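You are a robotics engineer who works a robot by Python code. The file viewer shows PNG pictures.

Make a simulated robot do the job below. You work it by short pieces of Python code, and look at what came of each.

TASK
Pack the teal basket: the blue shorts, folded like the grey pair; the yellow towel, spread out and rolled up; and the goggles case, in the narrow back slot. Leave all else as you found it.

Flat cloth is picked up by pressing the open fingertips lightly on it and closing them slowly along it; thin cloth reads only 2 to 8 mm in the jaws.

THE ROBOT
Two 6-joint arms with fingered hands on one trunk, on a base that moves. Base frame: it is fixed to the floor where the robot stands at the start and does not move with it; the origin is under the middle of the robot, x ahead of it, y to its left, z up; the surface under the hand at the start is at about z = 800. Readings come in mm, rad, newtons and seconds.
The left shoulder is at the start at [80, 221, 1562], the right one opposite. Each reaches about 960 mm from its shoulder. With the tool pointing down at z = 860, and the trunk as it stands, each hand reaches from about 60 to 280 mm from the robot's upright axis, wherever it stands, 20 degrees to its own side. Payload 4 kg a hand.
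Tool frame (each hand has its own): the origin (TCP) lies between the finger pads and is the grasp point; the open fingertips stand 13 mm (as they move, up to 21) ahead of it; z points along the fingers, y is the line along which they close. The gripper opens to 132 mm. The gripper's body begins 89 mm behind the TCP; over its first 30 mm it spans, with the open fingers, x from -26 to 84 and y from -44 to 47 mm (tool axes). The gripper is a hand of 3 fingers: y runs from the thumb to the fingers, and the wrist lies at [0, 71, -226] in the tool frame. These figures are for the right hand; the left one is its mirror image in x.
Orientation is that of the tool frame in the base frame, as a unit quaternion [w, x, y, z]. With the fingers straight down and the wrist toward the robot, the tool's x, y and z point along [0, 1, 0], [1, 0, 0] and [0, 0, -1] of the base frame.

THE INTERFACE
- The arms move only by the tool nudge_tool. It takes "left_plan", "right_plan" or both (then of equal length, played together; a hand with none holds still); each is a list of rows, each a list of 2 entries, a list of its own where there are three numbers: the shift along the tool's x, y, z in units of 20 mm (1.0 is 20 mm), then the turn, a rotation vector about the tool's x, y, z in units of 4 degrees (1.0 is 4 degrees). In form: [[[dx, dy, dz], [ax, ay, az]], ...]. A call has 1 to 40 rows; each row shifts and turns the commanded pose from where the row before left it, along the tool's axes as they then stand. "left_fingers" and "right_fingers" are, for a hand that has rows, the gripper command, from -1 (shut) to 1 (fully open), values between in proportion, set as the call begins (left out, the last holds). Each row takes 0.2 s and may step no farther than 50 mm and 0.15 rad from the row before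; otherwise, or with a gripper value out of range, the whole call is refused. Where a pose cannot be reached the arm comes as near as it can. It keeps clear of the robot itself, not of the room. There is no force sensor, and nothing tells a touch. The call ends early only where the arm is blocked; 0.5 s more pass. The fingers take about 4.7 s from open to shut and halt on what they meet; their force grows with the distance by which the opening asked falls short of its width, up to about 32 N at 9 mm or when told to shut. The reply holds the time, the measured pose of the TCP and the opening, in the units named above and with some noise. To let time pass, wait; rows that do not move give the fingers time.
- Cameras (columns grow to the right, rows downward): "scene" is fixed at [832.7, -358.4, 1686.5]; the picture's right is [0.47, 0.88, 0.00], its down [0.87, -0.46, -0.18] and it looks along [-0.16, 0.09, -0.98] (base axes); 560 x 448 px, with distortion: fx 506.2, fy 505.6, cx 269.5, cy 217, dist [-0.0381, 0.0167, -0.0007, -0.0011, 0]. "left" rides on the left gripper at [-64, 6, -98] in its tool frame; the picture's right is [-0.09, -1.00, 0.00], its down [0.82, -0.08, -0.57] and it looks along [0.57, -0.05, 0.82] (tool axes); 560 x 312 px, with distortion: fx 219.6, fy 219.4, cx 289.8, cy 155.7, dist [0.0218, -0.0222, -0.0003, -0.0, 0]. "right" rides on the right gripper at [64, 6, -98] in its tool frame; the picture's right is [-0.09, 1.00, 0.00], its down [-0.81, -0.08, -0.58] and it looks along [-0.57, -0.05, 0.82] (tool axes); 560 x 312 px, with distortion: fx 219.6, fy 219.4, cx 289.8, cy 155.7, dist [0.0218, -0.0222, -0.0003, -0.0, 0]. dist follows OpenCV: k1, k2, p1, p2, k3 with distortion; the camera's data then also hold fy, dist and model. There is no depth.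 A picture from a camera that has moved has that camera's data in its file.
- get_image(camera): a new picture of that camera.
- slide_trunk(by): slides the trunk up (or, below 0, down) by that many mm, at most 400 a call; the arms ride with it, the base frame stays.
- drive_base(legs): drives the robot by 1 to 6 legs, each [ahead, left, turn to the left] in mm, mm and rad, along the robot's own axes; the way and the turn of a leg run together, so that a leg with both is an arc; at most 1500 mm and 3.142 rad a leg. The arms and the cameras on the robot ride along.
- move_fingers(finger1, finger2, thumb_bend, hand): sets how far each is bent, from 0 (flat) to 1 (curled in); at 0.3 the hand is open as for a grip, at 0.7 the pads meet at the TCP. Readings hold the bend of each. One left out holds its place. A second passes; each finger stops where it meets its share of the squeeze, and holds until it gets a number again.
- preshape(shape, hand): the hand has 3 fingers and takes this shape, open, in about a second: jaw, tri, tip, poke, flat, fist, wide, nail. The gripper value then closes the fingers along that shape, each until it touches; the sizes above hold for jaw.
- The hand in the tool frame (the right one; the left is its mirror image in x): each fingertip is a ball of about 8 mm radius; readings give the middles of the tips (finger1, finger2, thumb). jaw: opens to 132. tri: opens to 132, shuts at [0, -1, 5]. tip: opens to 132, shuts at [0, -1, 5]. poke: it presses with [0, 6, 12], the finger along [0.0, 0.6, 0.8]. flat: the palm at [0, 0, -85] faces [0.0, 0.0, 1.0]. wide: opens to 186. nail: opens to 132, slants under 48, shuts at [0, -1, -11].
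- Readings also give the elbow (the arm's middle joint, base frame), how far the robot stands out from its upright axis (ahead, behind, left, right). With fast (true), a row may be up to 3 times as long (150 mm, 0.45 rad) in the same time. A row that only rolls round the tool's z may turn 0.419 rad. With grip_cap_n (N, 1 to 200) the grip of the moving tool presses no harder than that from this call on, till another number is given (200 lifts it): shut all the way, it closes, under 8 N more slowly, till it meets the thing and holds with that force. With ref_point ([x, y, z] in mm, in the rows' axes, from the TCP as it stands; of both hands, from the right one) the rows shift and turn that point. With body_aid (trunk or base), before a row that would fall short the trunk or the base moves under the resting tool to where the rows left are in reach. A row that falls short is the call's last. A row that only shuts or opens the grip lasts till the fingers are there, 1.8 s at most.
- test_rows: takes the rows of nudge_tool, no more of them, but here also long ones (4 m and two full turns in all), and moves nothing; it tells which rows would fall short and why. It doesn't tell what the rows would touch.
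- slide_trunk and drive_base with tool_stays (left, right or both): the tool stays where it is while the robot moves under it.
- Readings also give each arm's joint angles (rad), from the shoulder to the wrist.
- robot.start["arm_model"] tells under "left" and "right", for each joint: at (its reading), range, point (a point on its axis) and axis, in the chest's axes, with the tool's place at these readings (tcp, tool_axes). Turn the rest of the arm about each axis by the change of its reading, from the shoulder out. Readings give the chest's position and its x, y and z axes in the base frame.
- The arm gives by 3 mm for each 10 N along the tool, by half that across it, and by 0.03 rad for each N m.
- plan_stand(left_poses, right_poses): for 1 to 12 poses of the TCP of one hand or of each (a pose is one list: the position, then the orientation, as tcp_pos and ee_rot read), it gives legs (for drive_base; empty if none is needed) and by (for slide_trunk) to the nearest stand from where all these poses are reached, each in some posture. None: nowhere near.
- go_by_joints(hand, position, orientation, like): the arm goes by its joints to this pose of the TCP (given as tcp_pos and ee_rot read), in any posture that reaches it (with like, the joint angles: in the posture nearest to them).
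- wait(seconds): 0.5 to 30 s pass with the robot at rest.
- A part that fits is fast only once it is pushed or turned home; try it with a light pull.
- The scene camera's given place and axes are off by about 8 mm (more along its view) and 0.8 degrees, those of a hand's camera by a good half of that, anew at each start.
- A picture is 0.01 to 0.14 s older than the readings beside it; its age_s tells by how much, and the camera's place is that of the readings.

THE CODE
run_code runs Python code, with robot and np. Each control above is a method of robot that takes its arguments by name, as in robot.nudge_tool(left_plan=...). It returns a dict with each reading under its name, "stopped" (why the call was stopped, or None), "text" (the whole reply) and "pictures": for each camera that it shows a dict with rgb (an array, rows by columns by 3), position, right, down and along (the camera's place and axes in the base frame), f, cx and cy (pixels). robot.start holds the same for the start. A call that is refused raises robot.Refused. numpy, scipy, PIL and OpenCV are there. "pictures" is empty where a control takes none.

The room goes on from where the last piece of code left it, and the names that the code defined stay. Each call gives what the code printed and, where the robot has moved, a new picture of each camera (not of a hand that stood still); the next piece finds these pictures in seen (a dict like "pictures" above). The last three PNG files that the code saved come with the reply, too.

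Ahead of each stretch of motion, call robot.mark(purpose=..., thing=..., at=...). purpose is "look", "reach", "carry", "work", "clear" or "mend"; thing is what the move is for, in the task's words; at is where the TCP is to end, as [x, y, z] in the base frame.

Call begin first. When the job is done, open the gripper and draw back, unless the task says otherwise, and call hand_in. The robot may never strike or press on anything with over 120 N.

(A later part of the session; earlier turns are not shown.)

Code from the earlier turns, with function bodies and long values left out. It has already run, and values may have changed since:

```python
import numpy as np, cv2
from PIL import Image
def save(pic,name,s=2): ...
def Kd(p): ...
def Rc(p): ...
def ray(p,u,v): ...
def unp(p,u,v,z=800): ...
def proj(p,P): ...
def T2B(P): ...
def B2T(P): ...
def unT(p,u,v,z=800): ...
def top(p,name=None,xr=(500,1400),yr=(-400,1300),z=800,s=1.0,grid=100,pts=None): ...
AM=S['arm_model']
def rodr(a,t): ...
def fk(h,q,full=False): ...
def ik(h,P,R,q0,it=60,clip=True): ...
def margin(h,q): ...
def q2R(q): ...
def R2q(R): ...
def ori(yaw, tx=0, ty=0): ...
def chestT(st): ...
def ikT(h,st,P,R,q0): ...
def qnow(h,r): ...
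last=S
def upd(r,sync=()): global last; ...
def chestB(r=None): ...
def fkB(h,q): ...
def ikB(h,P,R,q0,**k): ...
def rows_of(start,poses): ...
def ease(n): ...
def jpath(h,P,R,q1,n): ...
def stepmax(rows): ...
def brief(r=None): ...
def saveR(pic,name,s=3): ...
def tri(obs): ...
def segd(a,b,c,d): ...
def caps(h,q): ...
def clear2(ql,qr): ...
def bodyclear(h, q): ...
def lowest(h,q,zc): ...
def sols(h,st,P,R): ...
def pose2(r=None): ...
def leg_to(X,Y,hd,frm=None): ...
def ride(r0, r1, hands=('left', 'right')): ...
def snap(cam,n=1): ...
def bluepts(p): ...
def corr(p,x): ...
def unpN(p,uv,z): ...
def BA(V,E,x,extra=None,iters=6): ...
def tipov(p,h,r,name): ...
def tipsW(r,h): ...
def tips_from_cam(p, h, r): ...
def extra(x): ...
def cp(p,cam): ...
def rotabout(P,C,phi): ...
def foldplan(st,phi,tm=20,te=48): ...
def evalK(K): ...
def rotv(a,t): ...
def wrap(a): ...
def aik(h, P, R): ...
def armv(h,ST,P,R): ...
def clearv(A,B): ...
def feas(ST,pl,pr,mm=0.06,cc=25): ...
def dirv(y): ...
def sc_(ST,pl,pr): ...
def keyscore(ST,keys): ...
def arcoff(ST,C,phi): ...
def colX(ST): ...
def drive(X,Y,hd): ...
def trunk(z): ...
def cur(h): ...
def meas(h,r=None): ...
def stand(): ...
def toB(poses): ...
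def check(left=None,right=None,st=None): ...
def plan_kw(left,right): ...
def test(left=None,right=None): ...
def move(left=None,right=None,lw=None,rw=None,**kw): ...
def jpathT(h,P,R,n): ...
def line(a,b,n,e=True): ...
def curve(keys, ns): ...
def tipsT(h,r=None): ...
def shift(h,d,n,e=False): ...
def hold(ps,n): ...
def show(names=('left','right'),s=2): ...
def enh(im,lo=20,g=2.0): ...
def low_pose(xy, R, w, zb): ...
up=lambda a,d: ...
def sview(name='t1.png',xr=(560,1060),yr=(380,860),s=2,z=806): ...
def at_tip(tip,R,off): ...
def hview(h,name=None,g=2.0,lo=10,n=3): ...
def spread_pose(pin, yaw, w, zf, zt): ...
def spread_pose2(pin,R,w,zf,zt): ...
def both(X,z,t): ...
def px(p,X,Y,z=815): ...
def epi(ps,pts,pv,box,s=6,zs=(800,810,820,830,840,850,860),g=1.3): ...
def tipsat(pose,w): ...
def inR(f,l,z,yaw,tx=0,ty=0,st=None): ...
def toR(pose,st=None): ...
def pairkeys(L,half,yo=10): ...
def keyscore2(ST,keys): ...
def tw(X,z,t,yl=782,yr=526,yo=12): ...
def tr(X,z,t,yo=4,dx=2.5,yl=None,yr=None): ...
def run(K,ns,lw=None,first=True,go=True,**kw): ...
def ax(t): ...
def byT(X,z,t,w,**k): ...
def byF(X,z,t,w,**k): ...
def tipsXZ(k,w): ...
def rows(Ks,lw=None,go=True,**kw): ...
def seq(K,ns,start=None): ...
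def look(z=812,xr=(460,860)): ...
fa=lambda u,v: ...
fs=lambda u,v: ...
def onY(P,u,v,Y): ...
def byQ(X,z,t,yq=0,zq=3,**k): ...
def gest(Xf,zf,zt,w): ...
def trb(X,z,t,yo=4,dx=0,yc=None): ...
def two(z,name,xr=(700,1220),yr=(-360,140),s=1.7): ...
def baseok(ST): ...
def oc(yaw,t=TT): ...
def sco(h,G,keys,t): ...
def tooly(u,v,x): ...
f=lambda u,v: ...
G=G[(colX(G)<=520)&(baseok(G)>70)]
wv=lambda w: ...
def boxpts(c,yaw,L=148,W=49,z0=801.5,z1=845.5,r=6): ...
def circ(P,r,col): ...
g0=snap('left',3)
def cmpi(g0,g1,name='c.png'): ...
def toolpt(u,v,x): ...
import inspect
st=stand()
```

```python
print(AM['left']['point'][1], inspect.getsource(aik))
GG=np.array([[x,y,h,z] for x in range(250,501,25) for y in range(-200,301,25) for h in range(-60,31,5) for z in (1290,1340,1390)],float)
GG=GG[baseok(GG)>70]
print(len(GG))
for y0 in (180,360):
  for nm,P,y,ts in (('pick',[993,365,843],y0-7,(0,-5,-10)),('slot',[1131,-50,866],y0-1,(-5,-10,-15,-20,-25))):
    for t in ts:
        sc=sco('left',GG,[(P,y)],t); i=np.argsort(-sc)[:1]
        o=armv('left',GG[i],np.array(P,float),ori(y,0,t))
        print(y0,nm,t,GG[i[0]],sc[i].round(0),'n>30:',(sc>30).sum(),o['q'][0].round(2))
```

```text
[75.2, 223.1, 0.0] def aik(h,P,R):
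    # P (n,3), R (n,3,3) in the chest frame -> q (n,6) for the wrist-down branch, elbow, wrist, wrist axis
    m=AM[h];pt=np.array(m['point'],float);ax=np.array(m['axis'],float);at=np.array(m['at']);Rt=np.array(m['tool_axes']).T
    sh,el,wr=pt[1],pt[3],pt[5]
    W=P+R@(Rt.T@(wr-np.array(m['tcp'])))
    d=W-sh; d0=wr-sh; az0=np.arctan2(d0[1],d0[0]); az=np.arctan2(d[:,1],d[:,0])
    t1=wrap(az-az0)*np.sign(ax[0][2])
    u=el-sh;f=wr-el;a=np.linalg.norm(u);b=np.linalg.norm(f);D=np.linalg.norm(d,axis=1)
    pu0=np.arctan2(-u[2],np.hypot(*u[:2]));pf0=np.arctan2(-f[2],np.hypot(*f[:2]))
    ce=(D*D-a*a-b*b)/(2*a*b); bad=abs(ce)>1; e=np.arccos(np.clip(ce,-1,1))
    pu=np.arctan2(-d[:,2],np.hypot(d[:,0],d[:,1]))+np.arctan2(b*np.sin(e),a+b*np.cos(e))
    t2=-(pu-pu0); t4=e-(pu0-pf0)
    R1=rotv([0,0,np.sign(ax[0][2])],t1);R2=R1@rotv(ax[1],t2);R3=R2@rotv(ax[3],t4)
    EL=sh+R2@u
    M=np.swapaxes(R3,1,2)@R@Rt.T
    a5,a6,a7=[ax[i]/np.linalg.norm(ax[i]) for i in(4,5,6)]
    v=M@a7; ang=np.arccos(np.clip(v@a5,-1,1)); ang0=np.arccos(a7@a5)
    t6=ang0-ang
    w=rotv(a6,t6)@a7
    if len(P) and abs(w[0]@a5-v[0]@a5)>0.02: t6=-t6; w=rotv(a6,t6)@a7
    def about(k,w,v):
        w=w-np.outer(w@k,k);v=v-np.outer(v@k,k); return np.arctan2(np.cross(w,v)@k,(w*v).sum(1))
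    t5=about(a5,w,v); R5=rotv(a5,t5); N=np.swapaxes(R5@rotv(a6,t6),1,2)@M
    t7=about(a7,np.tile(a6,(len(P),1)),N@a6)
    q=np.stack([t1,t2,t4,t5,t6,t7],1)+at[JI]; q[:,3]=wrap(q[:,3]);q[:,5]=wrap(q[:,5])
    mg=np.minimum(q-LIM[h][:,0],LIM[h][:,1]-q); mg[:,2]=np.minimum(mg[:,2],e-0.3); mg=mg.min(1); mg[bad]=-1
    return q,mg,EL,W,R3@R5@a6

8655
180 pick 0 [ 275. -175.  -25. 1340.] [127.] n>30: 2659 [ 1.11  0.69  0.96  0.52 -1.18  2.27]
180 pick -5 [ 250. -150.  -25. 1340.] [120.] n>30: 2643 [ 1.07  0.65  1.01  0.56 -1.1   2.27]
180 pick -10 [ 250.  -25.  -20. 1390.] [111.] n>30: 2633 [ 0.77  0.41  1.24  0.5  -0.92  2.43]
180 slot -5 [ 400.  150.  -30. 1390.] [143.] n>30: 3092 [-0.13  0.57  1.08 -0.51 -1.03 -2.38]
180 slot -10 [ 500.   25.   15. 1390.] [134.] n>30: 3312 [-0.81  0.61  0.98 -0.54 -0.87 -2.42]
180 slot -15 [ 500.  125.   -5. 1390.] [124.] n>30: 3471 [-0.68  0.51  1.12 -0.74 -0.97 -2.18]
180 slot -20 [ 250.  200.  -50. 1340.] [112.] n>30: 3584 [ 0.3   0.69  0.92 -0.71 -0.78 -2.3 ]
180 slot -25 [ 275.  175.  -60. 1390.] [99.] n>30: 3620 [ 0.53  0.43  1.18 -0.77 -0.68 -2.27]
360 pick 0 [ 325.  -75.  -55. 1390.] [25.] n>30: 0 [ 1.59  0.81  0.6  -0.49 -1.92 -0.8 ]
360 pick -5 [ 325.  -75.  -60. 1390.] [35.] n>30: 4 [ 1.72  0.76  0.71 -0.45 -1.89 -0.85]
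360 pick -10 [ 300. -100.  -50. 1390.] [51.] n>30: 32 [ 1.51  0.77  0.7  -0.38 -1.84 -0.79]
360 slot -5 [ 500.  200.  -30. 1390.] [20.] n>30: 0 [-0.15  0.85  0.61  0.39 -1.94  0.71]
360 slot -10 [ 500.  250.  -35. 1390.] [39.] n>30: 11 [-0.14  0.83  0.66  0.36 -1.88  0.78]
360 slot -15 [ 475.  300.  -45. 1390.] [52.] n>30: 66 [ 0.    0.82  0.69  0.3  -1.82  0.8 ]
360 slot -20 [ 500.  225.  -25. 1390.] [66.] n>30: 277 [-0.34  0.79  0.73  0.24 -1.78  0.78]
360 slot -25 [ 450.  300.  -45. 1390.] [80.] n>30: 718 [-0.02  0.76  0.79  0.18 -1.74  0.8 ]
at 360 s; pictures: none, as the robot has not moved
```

```python
GG=np.array([[x,y,h,z] for x in range(250,501,25) for y in range(-200,401,25) for h in range(-60,31,5) for z in (1340,1390,1440,1490,1540)],float)
GG=GG[baseok(GG)>70]
def sc2(G,P,y,t,tx=0):
    o=armv('left',G,np.array(P,float),ori(y,tx,t)); return np.minimum(np.minimum(o['m']*300,o['bc']+10),o['low']-880),o['q']
for Yp in (275,320):
 for tp in (0,-5,-10):
  a,qa=sc2(GG,[993+(Yp-365)*0.12,Yp,843],353,tp)
  i=np.argmax(a);print('pick only',Yp,tp,GG[i],a[i].round(),qa[i].round(2))
  for Ys in (-50,0):
   for ts in (-10,):
    b,qb=sc2(GG,[1131,Ys,866],179,ts); b[qb[:,5]>0]=-999
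    s=np.minimum(a,b); i=np.argmax(s); print('   both',Ys,ts,GG[i],a[i].round(),b[i].round(),qa[i].round(2),qb[i].round(2))
print('positive branch')
for Ys in (-50,0,20):
  for ts in(-10,-15,-20):
    b,qb=sc2(GG,[1131,Ys,866],179,ts); b[qb[:,5]<0]=-999
    a,qa=sc2(GG,[993,365,843],173,0)
    i=np.argmax(b); print(Ys,ts,GG[i],b[i].round(),a[i].round(),qb[i].round(2),baseok(GG[i:i+1]).round())
```

```text
pick only 275 0 [ 375.  -25.  -60. 1540.] 63.0 [ 1.56  0.46  0.75 -0.4  -1.8  -0.61]
   both -50 -10 [ 375.  -50.  -50. 1540.] 62.0 58.0 [ 1.35  0.47  0.74 -0.38 -1.8  -0.57] [ 0.69  0.18  1.2  -0.26 -0.53 -2.81]
   both 0 -10 [ 375.  -50.  -35. 1540.] 54.0 63.0 [ 0.97  0.49  0.7  -0.31 -1.83 -0.46] [ 0.43  0.27  1.08 -0.27 -0.5  -2.79]
pick only 275 -5 [ 350.  -25.  -55. 1540.] 74.0 [ 1.43  0.45  0.8  -0.34 -1.76 -0.56]
   both -50 -10 [ 325.   25.  -60. 1540.] 72.0 102.0 [ 1.45  0.47  0.75 -0.3  -1.76 -0.49] [ 0.8   0.32  0.99 -0.38 -0.49 -2.66]
   both 0 -10 [ 350.  -25.  -35. 1540.] 65.0 97.0 [ 0.92  0.46  0.77 -0.26 -1.79 -0.41] [ 0.39  0.37  0.92 -0.37 -0.46 -2.68]
pick only 275 -10 [ 350.  -50.  -55. 1540.] 95.0 [ 1.49  0.41  0.86 -0.33 -1.69 -0.62]
   both -50 -10 [ 325.  -25.  -50. 1540.] 90.0 90.0 [ 1.3   0.45  0.81 -0.28 -1.7  -0.51] [ 0.66  0.35  0.95 -0.35 -0.47 -2.7 ]
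   both 0 -10 [ 350.  -50.  -30. 1540.] 82.0 89.0 [ 0.85  0.44  0.82 -0.24 -1.73 -0.42] [ 0.32  0.41  0.86 -0.35 -0.43 -2.71]
pick only 320 0 [ 400.  -25.  -55. 1540.] 70.0 [ 1.53  0.46  0.76 -0.43 -1.77 -0.66]
   both -50 -10 [ 400.  -25.  -55. 1540.] 70.0 69.0 [ 1.53  0.46  0.76 -0.43 -1.77 -0.66] [ 0.75  0.09  1.31 -0.29 -0.56 -2.77]
   both 0 -10 [ 375.    0.  -50. 1540.] 61.0 58.0 [ 1.34  0.49  0.71 -0.37 -1.8  -0.56] [ 0.69  0.18  1.2  -0.26 -0.53 -2.81]
pick only 320 -5 [ 375.  -25.  -50. 1540.] 80.0 [ 1.4   0.45  0.8  -0.37 -1.74 -0.61]
   both -50 -10 [ 375.  -25.  -50. 1540.] 80.0 90.0 [ 1.4   0.45  0.8  -0.37 -1.74 -0.61] [ 0.63  0.19  1.18 -0.34 -0.54 -2.7 ]
   both 0 -10 [ 375.  -25.  -40. 1540.] 71.0 73.0 [ 1.14  0.44  0.81 -0.33 -1.77 -0.54] [ 0.49  0.24  1.12 -0.3  -0.52 -2.76]
pick only 320 -10 [ 375.  -50.  -50. 1540.] 100.0 [ 1.46  0.42  0.85 -0.35 -1.67 -0.67]
   both -50 -10 [ 350.    0.  -55. 1540.] 95.0 95.0 [ 1.48  0.42  0.84 -0.32 -1.69 -0.6 ] [ 0.72  0.25  1.1  -0.36 -0.52 -2.68]
   both 0 -10 [ 325.   50.  -55. 1540.] 86.0 97.0 [ 1.37  0.42  0.84 -0.27 -1.72 -0.5 ] [ 0.73  0.34  0.98 -0.36 -0.48 -2.68]
positive branch
-50 -10 [ 250. -200.  -40. 1490.] 11.0 -300.0 [ 0.76  0.63  0.65  0.14 -0.41  2.97] [76.]
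-50 -15 [ 250. -200.  -40. 1490.] 22.0 -300.0 [ 0.76  0.56  0.75  0.17 -0.35  2.93] [76.]
-50 -20 [ 250. -200.  -40. 1490.] 42.0 -300.0 [ 0.76  0.5   0.8   0.24 -0.27  2.86] [76.]
0 -10 [ 275. -100.  -60. 1540.] 62.0 -300.0 [ 1.16  0.48  0.74  0.28 -0.37  2.8 ] [77.]
0 -15 [ 275. -100.  -60. 1540.] 88.0 -300.0 [ 1.17  0.42  0.81  0.38 -0.3   2.69] [77.]
0 -20 [ 250. -150.  -50. 1490.] 99.0 -300.0 [ 1.01  0.44  0.9   0.41 -0.33  2.67] [82.]
20 -10 [ 250. -150.  -50. 1490.] 73.0 -300.0 [ 1.03  0.57  0.75  0.3  -0.48  2.76] [82.]
20 -15 [ 250. -150.  -50. 1490.] 95.0 -300.0 [ 1.04  0.51  0.83  0.38 -0.41  2.68] [82.]
20 -20 [ 250. -125.  -55. 1490.] 112.0 -300.0 [ 1.12  0.43  0.92  0.47 -0.35  2.6 ] [86.]
at 360 s; pictures: none, as the robot has not moved
```

```python
def fpts(w):
    d=(w-50)/2; P=[];r=[]
    for x,sg,mk in((12,1,50),(-12,1,50),(0,-1,53)):
        K=np.array([[x,sg*(33+d),3.5,8],[x,sg*(45+d*.8),-19,10],[x,sg*(mk+d*.5),-52,11.5]])
        for a,b in((0,1),(1,2)):
            for s in np.linspace(0,1,9): q=K[a]*(1-s)+K[b]*s;P.append(q[:3]);r.append(q[3] if s in(0,1) else min(K[a,3],K[b,3])+0.5)
    return np.array(P),np.array(r)
def segd(p,a,b):
    a=np.array(a,float);b=np.array(b,float);s=np.clip((p-a)@(b-a)/((b-a)@(b-a)),0,1);return np.linalg.norm(p-a-s[:,None]*(b-a),axis=1)
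def slotclear(P,R,w):
    F,r=fpts(w);W=np.array(P)+F@R.T;p=W[:,[0,2]].copy();p[:,0]-=W[:,1]*0.018
    return (segd(p,(1083,803),(1083,870))-r).min(),(np.minimum(segd(p,(1168,803),(1182,892)),segd(p,(1182,892),(1190,892)))-r).min()
for t in(5,0,-5,-10,-15,-20,-25):
    R=ori(179,12,t);best=None
    for z in np.arange(850,900,1.):
        xs=np.arange(1115,1150,.5);c=[min(slotclear([x,-30,z],R,55)) for x in xs]
        if max(c)>=0: print(t,z,xs[np.argmax(c)]);break
for tp in (0,-5):
  a,qa=sc2(GG,[983,275,843],353,tp)
  for Ys in (-50,-20):
   for ts in (-5,-10):
    b,qb=sc2(GG,[1131,Ys,870],179,ts,12); b[qb[:,5]>0]=-999
    b2,qb2=sc2(GG,[1131,Ys,940],179,ts,6); b2[qb2[:,5]>0]=-999
    s=np.minimum(np.minimum(a,b),b2); i=np.argmax(s); print(tp,Ys,ts,GG[i],a[i].round(),b[i].round(),b2[i].round(),qa[i].round(2),qb[i].round(2),baseok(GG[i:i+1]).round())
```

```text
5 850.0 1149.5
0 850.0 1149.5
-5 877.0 1129.0
-10 876.0 1132.5
-15 877.0 1135.0
-20 880.0 1137.5
-25 883.0 1139.5
0 -50 -5 [ 350.    0.  -55. 1540.] 56.0 130.0 63.0 [ 1.37  0.5   0.7  -0.34 -1.81 -0.5 ] [ 0.63  0.35  0.98 -0.6  -0.69 -2.57] [131.]
0 -50 -10 [ 375.  -50.  -45. 1540.] 57.0 133.0 70.0 [ 1.22  0.47  0.74 -0.36 -1.82 -0.54] [ 0.46  0.25  1.1  -0.67 -0.64 -2.52] [79.]
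0 -20 -5 [ 375.  -50.  -35. 1540.] 55.0 127.0 58.0 [ 0.97  0.5   0.7  -0.31 -1.82 -0.46] [ 0.3   0.38  0.94 -0.6  -0.67 -2.58] [72.]
0 -20 -10 [ 375.  -50.  -35. 1540.] 55.0 133.0 73.0 [ 0.97  0.5   0.7  -0.31 -1.82 -0.46] [ 0.29  0.32  0.99 -0.7  -0.61 -2.49] [72.]
-5 -50 -5 [ 325.   25.  -55. 1540.] 68.0 80.0 82.0 [ 1.32  0.46  0.77 -0.28 -1.78 -0.46] [ 0.6   0.48  0.78 -0.68 -0.65 -2.46] [166.]
-5 -50 -10 [ 325.   25.  -60. 1540.] 71.0 122.0 82.0 [ 1.44  0.48  0.75 -0.3  -1.76 -0.49] [ 0.71  0.37  0.92 -0.73 -0.6  -2.44] [160.]
-5 -20 -5 [ 325.   25.  -50. 1540.] 64.0 75.0 74.0 [ 1.19  0.46  0.78 -0.26 -1.79 -0.42] [ 0.54  0.49  0.76 -0.67 -0.63 -2.48] [168.]
-5 -20 -10 [ 325.   25.  -55. 1540.] 68.0 120.0 74.0 [ 1.32  0.46  0.77 -0.28 -1.78 -0.46] [ 0.65  0.38  0.91 -0.72 -0.58 -2.46] [166.]
at 360 s; pictures: none, as the robot has not moved
```

```python
p0,R0_=cur('left')
S1=np.array([350,-20,-42,1540.])
print('baseok',[float(baseok(np.array([st*(1-s)+S1*s])).round()[0]) for s in np.linspace(0,1,6)],'colX',colX(S1[None]) if 'colX' in globals() else None)
for s in np.linspace(0,1,5):
    S=st*(1-s)+S1*s;S[3]=1540
    o=armv('left',S,p0+[0,0,180],R0_);print(s,o['q'][0].round(2),o['m'].round(2),o['bc'].round())
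for nm,P,R in(('pick',[983,272,841],ori(353,0,-3)),('abovepick',[983,272,900],ori(353,0,-3)),('lift',[990,262,960],ori(340,0,-4)),('mid',[1050,120,975],ori(266,0,-8)),('aboveslot',[1125,-40,960],ori(179,8,-8)),('slot',[1131,-40,875],ori(179,14,-8))):
    o=armv('left',S1,np.array(P,float),R);print(nm,o['q'][0].round(2),o['m'].round(2),o['bc'].round(),o['low'].round())
```

```text
baseok [99.0, 105.0, 110.0, 113.0, 115.0, 116.0] colX [452.59001753]
0.0 [ 0.22  0.73  0.83 -0.66 -1.24 -1.75] [0.31] [304.]
0.25 [ 0.42  0.51  1.21 -0.63 -1.35 -1.87] [0.65] [255.]
0.5 [ 0.64  0.35  1.47 -0.61 -1.41 -1.95] [0.6] [213.]
0.75 [ 0.88  0.22  1.65 -0.58 -1.42 -2.03] [0.59] [175.]
1.0 [ 1.13  0.12  1.78 -0.55 -1.41 -2.1 ] [0.6] [140.]
pick [ 1.07  0.47  0.74 -0.29 -1.8  -0.44] [0.21] [262.] [1008.]
abovepick [ 1.07  0.39  1.06 -0.31 -2.02 -0.52] [-0.02] [235.] [1067.]
lift [ 1.03  0.33  1.32 -0.45 -2.13 -0.78] [-0.12] [217.] [1128.]
mid [ 0.64  0.2   1.53 -0.71 -1.6  -1.57] [0.41] [164.] [1119.]
aboveslot [ 0.4   0.3   1.31 -0.44 -0.87 -2.73] [0.28] [188.] [1110.]
slot [ 0.36  0.42  0.87 -0.75 -0.66 -2.43] [0.36] [223.] [1020.]
at 360 s; pictures: none, as the robot has not moved
```

```python
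GG=np.array([[x,y,h,z] for x in range(275,451,25) for y in range(-100,126,25) for h in range(-55,-19,5) for z in (1490,1515,1540,1560,1575)],float)
GG=GG[baseok(GG)>80]
KP=[([983,272,885],ori(353,0,-8)),([983,272,841],ori(353,0,-3)),([983,272,875],ori(353,0,-6)),([1000,240,950],ori(310,0,-10)),([1060,110,965],ori(250,0,-10)),([1125,-40,950],ori(179,8,-8)),([1131,-40,875],ori(179,14,-8))]
M=np.array([np.where(armv('left',GG,np.array(P,float),R)['q'][:,5]<0.5,armv('left',GG,np.array(P,float),R)['m'],-1) for P,R in KP])
s=M.min(0)
for h in range(-55,-19,5):
    k=np.where(GG[:,2]==h)[0];i=k[np.argmax(s[k])];print(GG[i],M[:,i].round(2),baseok(GG[i:i+1]).round())
```

```text
[ 400.  -25.  -55. 1575.] [0.18 0.28 0.2  0.33 0.76 0.22 0.5 ] [82.]
[ 400.  -25.  -50. 1575.] [0.16 0.28 0.18 0.3  0.72 0.28 0.55] [82.]
[ 375.    0.  -45. 1575.] [0.14 0.21 0.16 0.24 0.67 0.39 0.3 ] [114.]
[ 375.    0.  -40. 1575.] [0.14 0.19 0.15 0.22 0.65 0.44 0.18] [109.]
[ 400.    0.  -35. 1575.] [0.11 0.23 0.12 0.19 0.61 0.48 0.22] [80.]
[ 400.   25.  -30. 1560.] [0.04 0.15 0.05 0.1  0.53 0.55 0.07] [81.]
[ 325.  -75.  -25. 1490.] [0.02 0.01 0.04 0.11 0.58 0.22 0.19] [90.]
[ 450.  125.  -20. 1490.] [-0.22 -0.15 -0.22 -0.23  0.22  0.57 -0.  ] [90.]
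at 360 s; pictures: none, as the robot has not moved
```

```python
S1=np.array([378,-10,-48,1570.])
robot.mark(purpose='mend',thing='goggles case',at=list(T2B(p0+[0,0,25])))
pl=[(p0+[0,0,dz],R0_) for dz in (-1,-1,2,10,20,25)]
check(pl)
r=move(pl,lw=wv(168));brief();print(tipsT('left').round(1))
g0=r['pictures']['left'];Image.fromarray(cv2.resize(enh(g0['rgb'],10,1.4),None,fx=2.5,fy=2.5,interpolation=cv2.INTER_CUBIC)).save('l.png')
```

```text
6 rows arms clear 283@5 | left margin 0.17@0 body 304 low 1004 dq 0.05 step [10.0, 0.0]
t 361.3 stopped None base [87.3, -257.7, -0.886] T [ 255.  -98. 1390.]
left T [987.2 322.4 872.5] cmd-err [ 1.6 -0.4  2.5] 0.4 w 168.3 q [ 0.22  0.74  0.82 -0.66 -1.22 -1.74]
right T [ 784.3 -265.9 1001.5] cmd-err [ 2.5 -1.4  1.5] 0.6 w 79.0 q [-0.22 -0.2   2.3  -0.33 -0.88 -2.8 ]
[[962.1 232.9 875.4]
 [985.3 229.8 880. ]
 [998.4 414.7 882. ]]
Traceback (most recent call last):
  File "code165", line 6, in <module>
    g0=r['pictures']['left'];Image.fromarray(cv2.resize(enh(g0['rgb'],10,1.4),None,fx=2.5,fy=2.5,interpolation=cv2.INTER_CUBIC)).save('l.png')
       ~~~~~~~~~~~~~^^^^^^^^
KeyError: 'left'
at 361 s; pictures: scene, left
```

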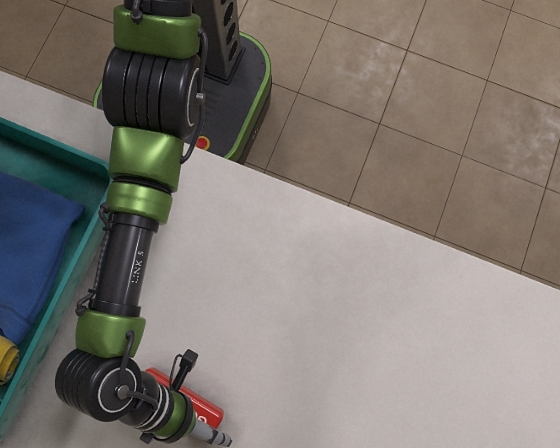

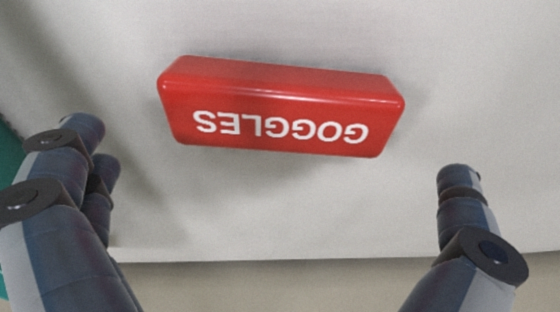

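```python
gA=snap('left',3)
from scipy.optimize import least_squares
def redm(q):
    r=q['rgb'].astype(float); m=((r[...,0]>1.5*r[...,1])&(r[...,0]>45)&(r[...,0]>1.5*r[...,2])).astype(np.uint8)
    m=cv2.morphologyEx(m,cv2.MORPH_CLOSE,np.ones((5,5),np.uint8))
    cs,_=cv2.findContours(m,cv2.RETR_EXTERNAL,cv2.CHAIN_APPROX_NONE); c=max(cs,key=cv2.contourArea)[:,0].astype(float); return c
th=np.radians(np.arange(0,360,10));DIRS=np.stack([np.cos(th),np.sin(th)],1)
rng=np.random.default_rng(0);SP=rng.normal(size=(300,3));SP/=np.linalg.norm(SP,axis=1)[:,None]
def casefit(views,x0,free=False):
    obs=[(redm(q)@DIRS.T).max(0)+0.5 for q,_ in views]
    def res(x):
        L,W,z1=(x[3:6] if free else (148,49,845.5))
        P=(boxpts(x[:2],x[2],L,W,801.5,z1)[:,None]+6*SP[None]).reshape(-1,3)
        return np.concatenate([(proj(cp(q,c),T2B(P))@DIRS.T).max(0)-o for (q,c),o in zip(views,obs)])
    s=least_squares(res,list(x0)+([148,49,845.5] if free else []),loss='soft_l1',diff_step=1e-4);return s.x.round(1),np.sqrt(np.mean(s.fun**2)).round(2)
print(casefit([(gA,'left')],[988,320,-7]),casefit([(gA,'left')],[988,320,-7],True))
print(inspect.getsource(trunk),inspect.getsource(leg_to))
```

```text
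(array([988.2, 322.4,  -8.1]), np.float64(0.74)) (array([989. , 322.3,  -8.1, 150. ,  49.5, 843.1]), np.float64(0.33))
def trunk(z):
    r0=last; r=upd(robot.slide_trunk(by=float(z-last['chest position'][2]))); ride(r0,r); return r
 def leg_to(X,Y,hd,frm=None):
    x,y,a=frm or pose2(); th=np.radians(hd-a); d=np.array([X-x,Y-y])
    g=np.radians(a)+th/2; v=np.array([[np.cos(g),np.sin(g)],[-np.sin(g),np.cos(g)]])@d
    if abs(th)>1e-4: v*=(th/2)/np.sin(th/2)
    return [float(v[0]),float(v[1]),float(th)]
at 361 s; pictures: none, as the robot has not moved
```

```python
CC=np.array([988.7,322.4]);CY=-8.1
robot.mark(purpose='reach',thing='goggles case',at=list(T2B([986,322,1050])))
r=trunk(1570);brief()
st=stand()
for s in np.linspace(0,1,4):
    S=st*(1-s)+S1*s
    o=armv('left',S,*cur('left'));print(o['q'][0].round(2),o['m'].round(2),o['bc'].round())
r0=last; r=upd(robot.drive_base(legs=[leg_to(*S1[:3])],tool_stays='left')); ride(r0,r,('right',)); brief(); print(stand())
```

```text
t 364.2 stopped None base [87.3, -257.7, -0.886] T [ 256.  -98. 1569.]
left T [ 988.   322.7 1051.9] cmd-err [ 1.9 -0.3  2.7] 0.4 w 168.3 q [ 0.22  0.74  0.81 -0.66 -1.22 -1.74]
right T [ 784.6 -265.8 1180.6] cmd-err [ 2.2 -1.4  1.4] 0.6 w 79.0 q [-0.22 -0.2   2.3  -0.33 -0.88 -2.8 ]
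[ 0.22  0.74  0.8  -0.67 -1.22 -1.74] [0.29] [305.]
[ 0.54  0.41  1.36 -0.62 -1.38 -1.91] [0.63] [228.]
[ 0.9   0.19  1.67 -0.58 -1.41 -2.03] [0.6] [164.]
[ 1.3   0.04  1.86 -0.51 -1.38 -2.16] [0.57] [111.]
t 371.4 stopped None base [231.8, -296.2, -1.718] T [ 377.  -12. 1569.]
left T [ 988.7  317.1 1053.4] cmd-err [ 2.6 -5.8  4.2] 0.9 w 168.3 q [ 1.29  0.05  1.87 -0.51 -1.38 -2.16]
right T [ 610.5 -517.4 1181.5] cmd-err [ 1.7 -3.9  1.3] 0.6 w 79.0 q [-0.22 -0.19  2.3  -0.33 -0.88 -2.8 ]
[ 375.92234257  -12.16849868  -48.3341492  1569.4       ]
at 371 s; pictures: scene, right, left
```

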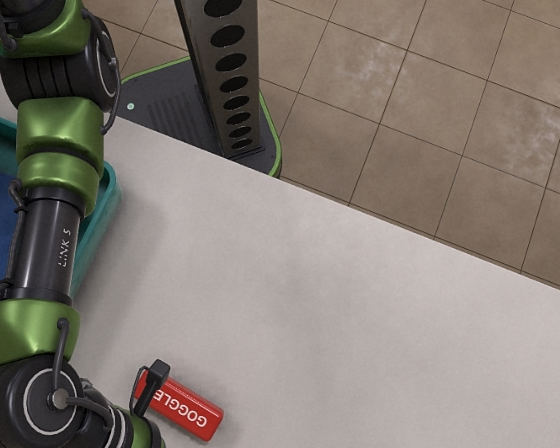

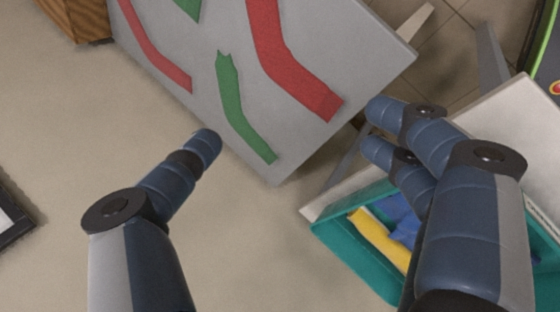

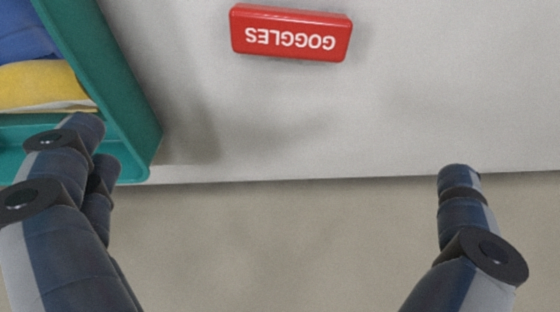

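```python
upd(last,['left'])
u=np.array([np.sin(np.radians(-CY)),np.cos(np.radians(-CY))]);GP=CC-48*u;print(GP)
a=cur('left')
pl=curve([a,(a[0]*0.85+0.15*np.array([984,290,950.]),ori(267,0,-8.5)),(np.array([984,290,945.]),ori(308,0,-12)),(np.array([GP[0]-2,GP[1]+1,889.]),ori(346,0,-10)),(np.array([GP[0]-2,GP[1],880.]),ori(360+CY,0,-8))],[1,6,6,2])
o=check(pl);print(o['left']['m'].round(2))
tr=robot.test_rows(**plan_kw(pl,None));print(tr['text'][:400])
```

```text
[981.93674087 274.87886443]
15 rows arms clear 317@0 | left margin 0.17@14 body 112 low 1051 dq 0.14 step [17.2, 0.12]
[0.59 0.57 0.53 0.5  0.46 0.42 0.39 0.34 0.31 0.27 0.24 0.21 0.19 0.18
 0.17]
every row is in reach
left fingertips at the last pose, as now bent (base frame): [[876.0, -658.0, 899.0], [897.0, -645.0, 900.0], [790.0, -496.0, 875.0]]
at 371 s; pictures: scene
```

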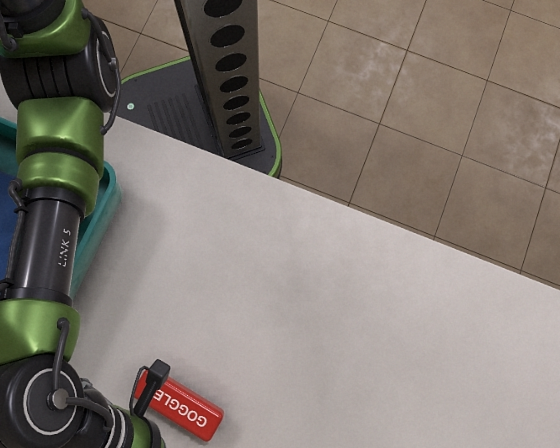

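```python
robot.mark(purpose='reach',thing='goggles case',at=list(T2B([GP[0],GP[1],841])))
r=move(pl,lw=wv(76));brief();print(tipsT('left').round(1),r['left_fingertips'])
gB=hview('left','l.png',g=1.4)
ps_=sview('t1.png',xr=(850,1150),yr=(120,480),s=3,z=843)
```

```text
t 374.9 stopped None base [231.7, -296.1, -1.718] T [ 377.  -11. 1569.]
left T [979.6 275.5 880.1] cmd-err [-0.3  0.6  0.1] 0.3 w 76.4 q [ 1.26  0.27  1.11 -0.31 -1.84 -0.56]
right T [ 610.8 -517.1 1181.5] cmd-err [ 2.  -3.7  1.3] 0.6 w 79.0 q [-0.22 -0.19  2.3  -0.33 -0.88 -2.8 ]
[[1024.1  256.8  880.8]
 [1027.9  281.6  881.6]
 [ 933.2  282.2  870.7]] [[-12.3, 46.4, 5.3], [12.7, 46.7, 5.2], [0.0, -47.7, 3.0]]
at 375 s; pictures: scene, left, l.png, t1.png
```

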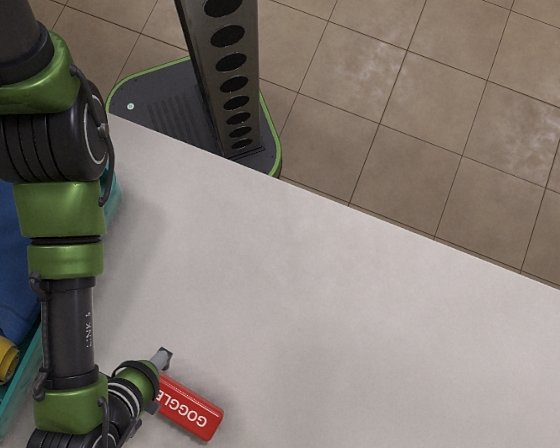

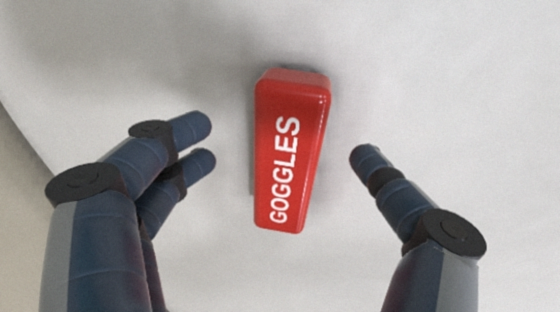

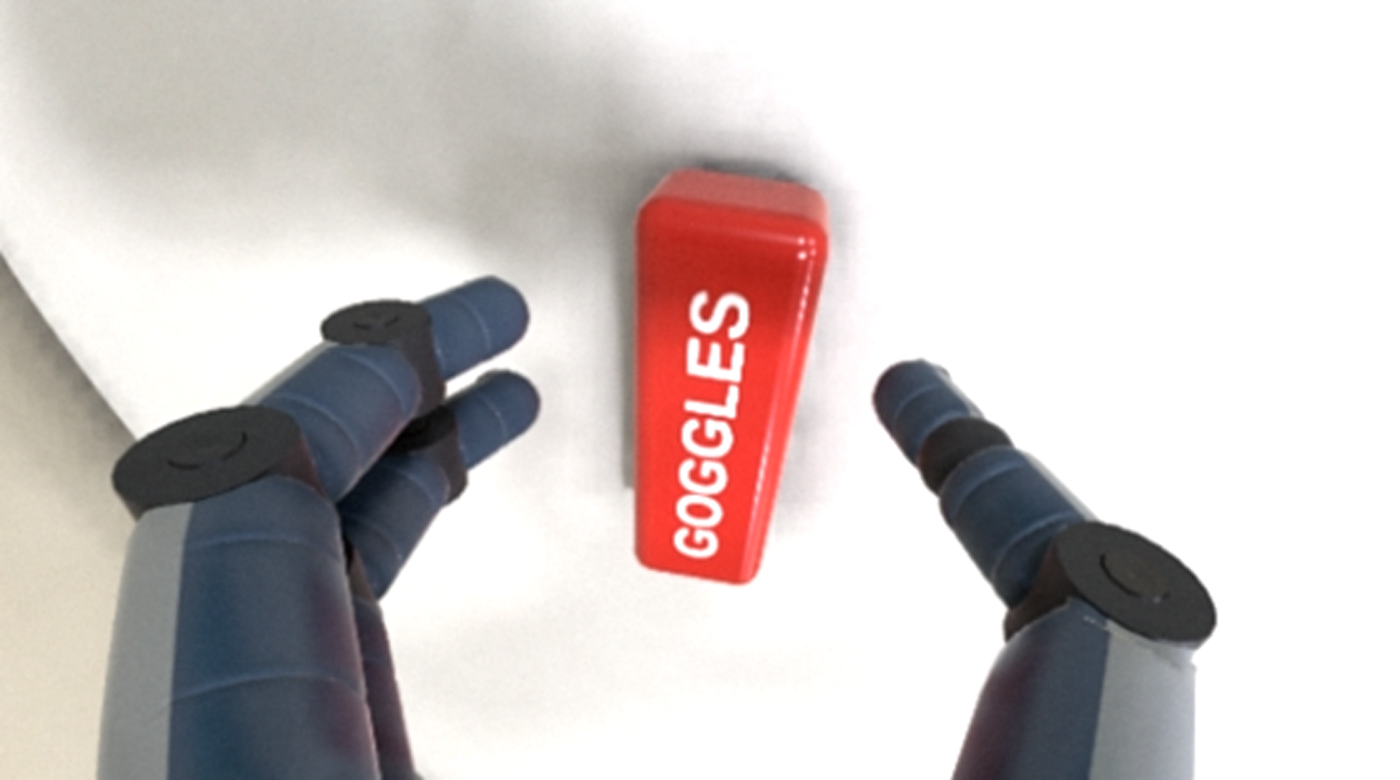

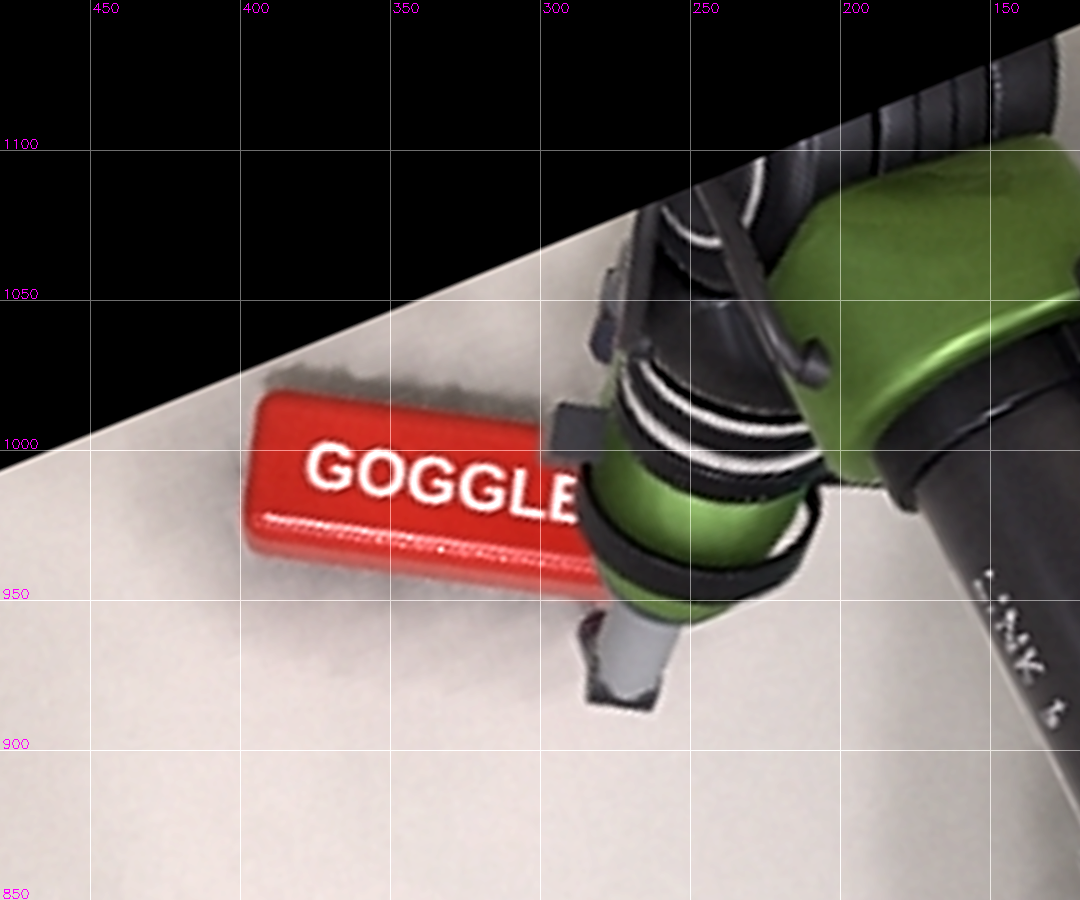

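```python
print(casefit([(gB,'left')],[988,320,-7]),casefit([(gB,'left')],[988,320,-7],True))
print(casefit([(gA,'left'),(gB,'left')],[988,320,-7],True))
def casefit2(views,x0):
    obs=[(redm(q)@DIRS.T).max(0)+0.5 for q in views]
    def res(x):
        P=(boxpts(x[:2],x[2],x[3],x[4],x[6],x[5],x[7])[:,None]+x[7]*SP[None]).reshape(-1,3)
        return np.concatenate([(proj(cp(q,'left'),T2B(P))@DIRS.T).max(0)-o for q,o in zip(views,obs)])
    s=least_squares(res,list(x0)+[148,49,845,801.5,6],loss='soft_l1',diff_step=1e-4);return s.x.round(1),np.sqrt(np.mean(s.fun**2)).round(2)
print(casefit2([gA,gB],[988,322,-8]))
# check the camera against the fingertips
tp=tipsT('left');print(proj(cp(gB,'left'),T2B(tp)).round(1)*2.5)
```

```text
(array([987.8, 321.2,  -7.8]), np.float64(0.78)) (array([987.7, 320.8,  -7.8, 146.2,  49.6, 845. ]), np.float64(0.51))
(array([988.5, 322.3,  -8. , 149.3,  49.2, 843.6]), np.float64(0.61))
(array([988.4, 322.3,  -8. , 152. ,  51.6, 845.3, 801.3,   9.9]), np.float64(0.45))
[[489.25 315.25]
 [503.   410.  ]
 [911.   402.75]]
at 375 s; pictures: none, as the robot has not moved
```

```python
CC=np.array([988.1,321.8]);CY=-7.9;u=np.array([np.sin(np.radians(-CY)),np.cos(np.radians(-CY))]);GP=CC-47*u
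a=cur('left');b=(np.array([GP[0]+0.5,GP[1]-0.5,836.5]),ori(360+CY,0,-3))
pl=line(a,b,5);check(pl)
robot.mark(purpose='reach',thing='goggles case',at=list(T2B(b[0])))
r=move(pl,lw=wv(66));brief();print(tipsT('left').round(1))
if abs(meas('left')[0][2]-836.5)<2 and not r['stopped']:
    r=move([b],lw=0,grip_cap_n=20);brief();print(tipsT('left').round(1),r['left_fingertips'])
g0=hview('left','l.png',g=1.2)
```

```text
5 rows arms clear 317@0 | left margin 0.18@0 body 199 low 1003 dq 0.10 step [10.8, 0.022]
t 376.3 stopped None base [231.7, -296.1, -1.718] T [ 378.  -11. 1569.]
left T [982.3 275.7 836.3] cmd-err [ 0.2  0.9 -0.2] 0.1 w 65.7 q [ 1.24  0.43  0.72 -0.32 -1.7  -0.49]
right T [ 610.7 -517.  1181.6] cmd-err [ 1.9 -3.5  1.4] 0.6 w 79.0 q [-0.22 -0.19  2.3  -0.32 -0.88 -2.8 ]
[[1021.   258.4  833.2]
 [1023.6  281.8  834.5]
 [ 940.9  281.1  829.5]]
t 377.9 stopped None base [231.7, -296.1, -1.718] T [ 377.  -11. 1569.]
left T [982.3 275.7 836.5] cmd-err [0.2 0.9 0. ] 0.1 w 47.3 q [ 1.24  0.43  0.72 -0.32 -1.7  -0.49]
right T [ 610.6 -517.1 1181.6] cmd-err [ 1.8 -3.6  1.4] 0.6 w 79.0 q [-0.22 -0.19  2.3  -0.32 -0.88 -2.8 ]
[[1012.2  259.6  833.4]
 [1015.8  283.   833.7]
 [ 951.9  280.   831.3]] [[-11.8, 31.6, 4.7], [11.9, 31.9, 4.6], [0.0, -31.0, 3.6]]
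at 378 s; pictures: scene, left, l.png
```

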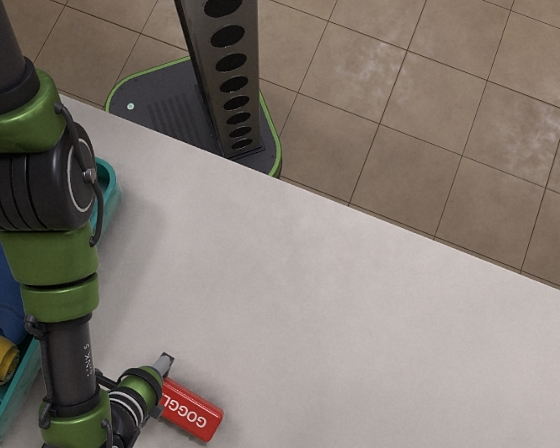

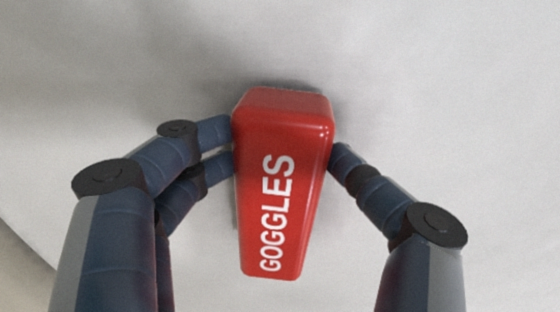

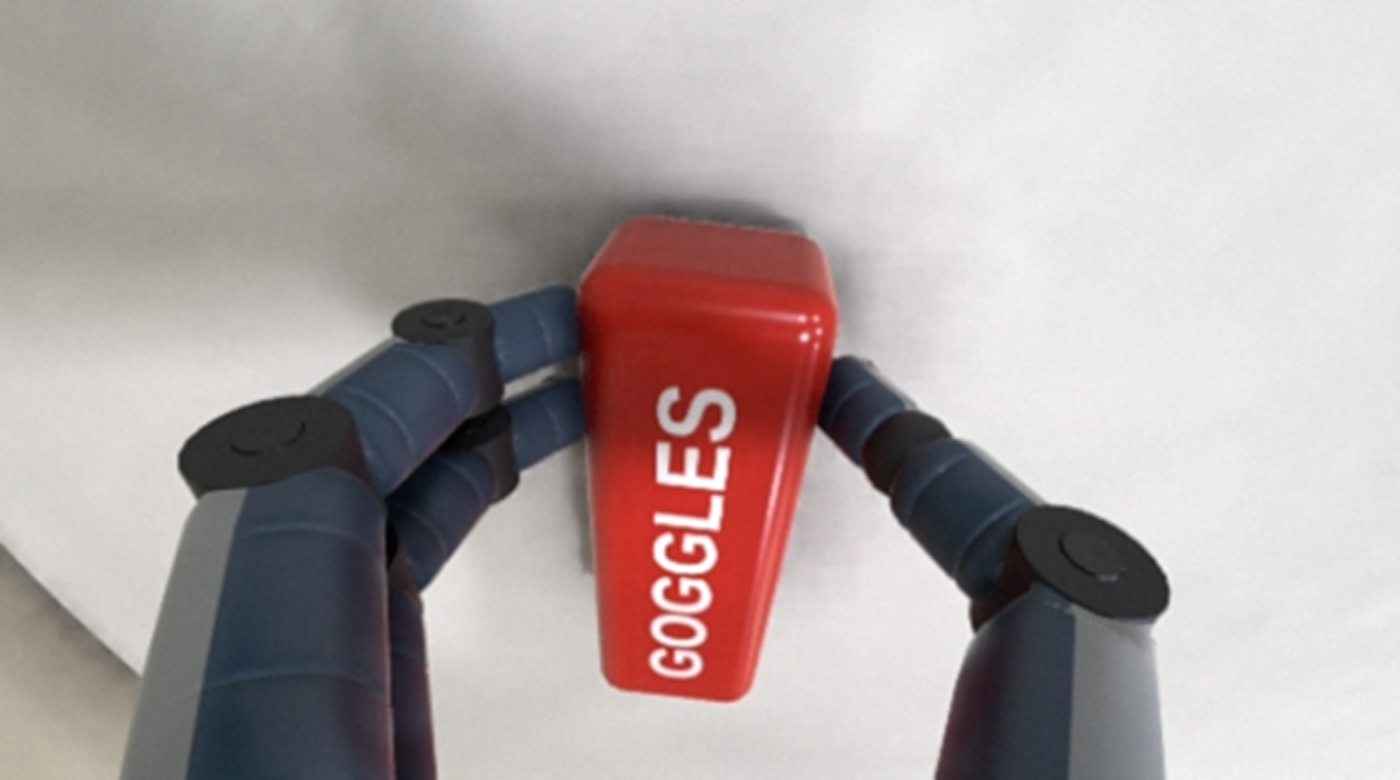

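```python
pg,Rg=meas('left')
BX=(boxpts(CC,CY,151,50.5,801.5,845.3,9)-pg)@Rg   # corner-ball centres in the tool frame, r 9
a=cur('left');b=(a[0]+[0,0,28],ori(360+CY,0,-5))
robot.mark(purpose='carry',thing='goggles case',at=list(T2B([1131,-40,875])))
r=move(line(a,b,4));brief();print(r['left_fingertips'])
g1=snap('left',3);cmpi(g0,g1)
```

```text
t 379.3 stopped None base [231.7, -296.1, -1.718] T [ 377.  -11. 1569.]
left T [982.1 274.6 864.2] cmd-err [-0.1 -0.2 -0.3] 0.2 w 47.1 q [ 1.24  0.33  0.96 -0.32 -1.81 -0.53]
right T [ 611.  -517.1 1181.5] cmd-err [ 2.1 -3.7  1.3] 0.6 w 79.0 q [-0.22 -0.19  2.3  -0.33 -0.88 -2.8 ]
[[-11.8, 31.6, 4.7], [11.9, 31.9, 4.6], [0.0, -31.0, 3.6]]
13525 278.9 172.3 230 334 88 279
13482 279.1 170.4 230 334 87 277
at 379 s; pictures: scene, left, c.png
```

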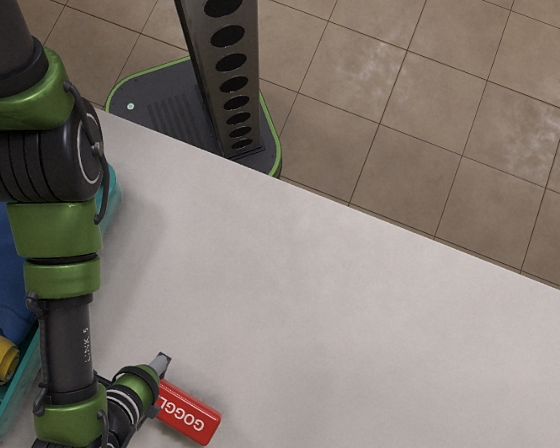

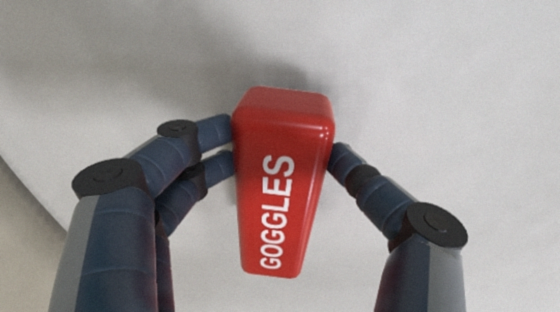

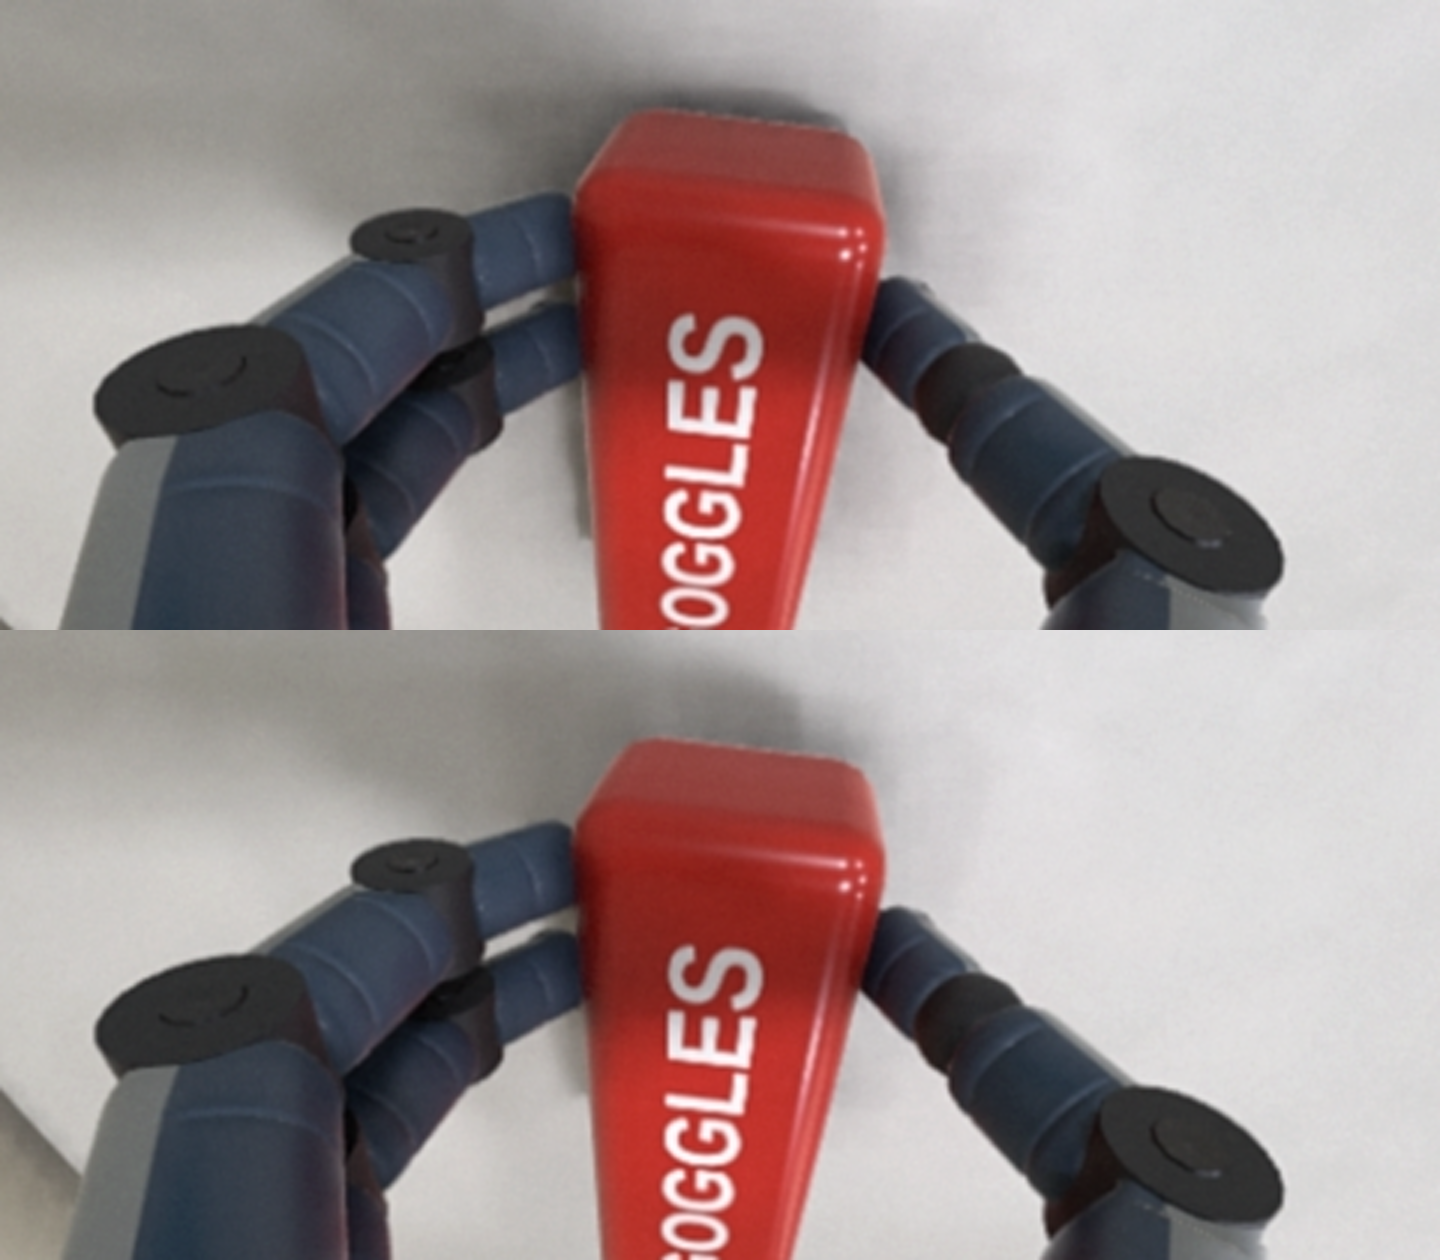

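```python
a=cur('left')
pl=curve([a,(np.array([985,270,885.]),ori(346,0,-8)),(np.array([1003,235,952.]),ori(305,0,-11)),(np.array([1060,105,975.]),ori(245,2,-10)),(np.array([1118,-35,968.]),ori(186,7,-8)),(np.array([1127,-52,955.]),ori(179,9,-8))],[2,6,8,8,3])
o=check(pl);print(o['left']['m'].round(2))
for p,R in pl[::2]:
    W=p+BX@R.T;print(p.round(),'case low',(W[:,2].min()-9).round(),'Ymin',(W[:,1].min()-9).round(),'Xmax',(W[:,0].max()+9).round())
tr=robot.test_rows(**plan_kw(pl,None));print(tr['text'][:300])
```

```text
27 rows arms clear 312@26 | left margin 0.18@1 body 109 low 1044 dq 0.14 step [22.2, 0.131]
[0.19 0.18 0.18 0.19 0.21 0.23 0.26 0.31 0.36 0.4  0.45 0.49 0.54 0.59
 0.65 0.71 0.76 0.81 0.86 0.9  0.8  0.7  0.58 0.44 0.41 0.38 0.34]
[983. 273. 875.] case low 838.0 Ymin 241.0 Xmax 1031.0
[987. 266. 897.] case low 859.0 Ymin 233.0 Xmax 1053.0
[992. 256. 923.] case low 885.0 Ymin 222.0 Xmax 1080.0
[999. 243. 945.] case low 907.0 Ymin 209.0 Xmax 1105.0
[1008.  225.  957.] case low 918.0 Ymin 193.0 Xmax 1127.0
[1021.  196.  965.] case low 926.0 Ymin 167.0 Xmax 1146.0
[1036.  160.  971.] case low 932.0 Ymin 130.0 Xmax 1162.0
[1053.  123.  975.] case low 935.0 Ymin 65.0 Xmax 1177.0
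[1068.   87.  975.] case low 936.0 Ymin 4.0 Xmax 1185.0
[1084.   47.  974.] case low 935.0 Ymin -56.0 Xmax 1186.0
[1100.    7.  972.] case low 933.0 Ymin -109.0 Xmax 1182.0
[1113.  -25.  970.] case low 923.0 Ymin -146.0 Xmax 1170.0
[1122.  -42.  965.] case low 913.0 Ymin -164.0 Xmax 1161.0
[1127.  -52.  955.] case low 899.0 Ymin -173.0 Xmax 1158.0
every row is in reach
left fingertips at the last pose, as now bent (base frame): [[674.0, -865.0, 947.0], [656.0, -880.0, 943.0], [703.0, -922.0, 956.0]]
at 379 s; pictures: scene
```

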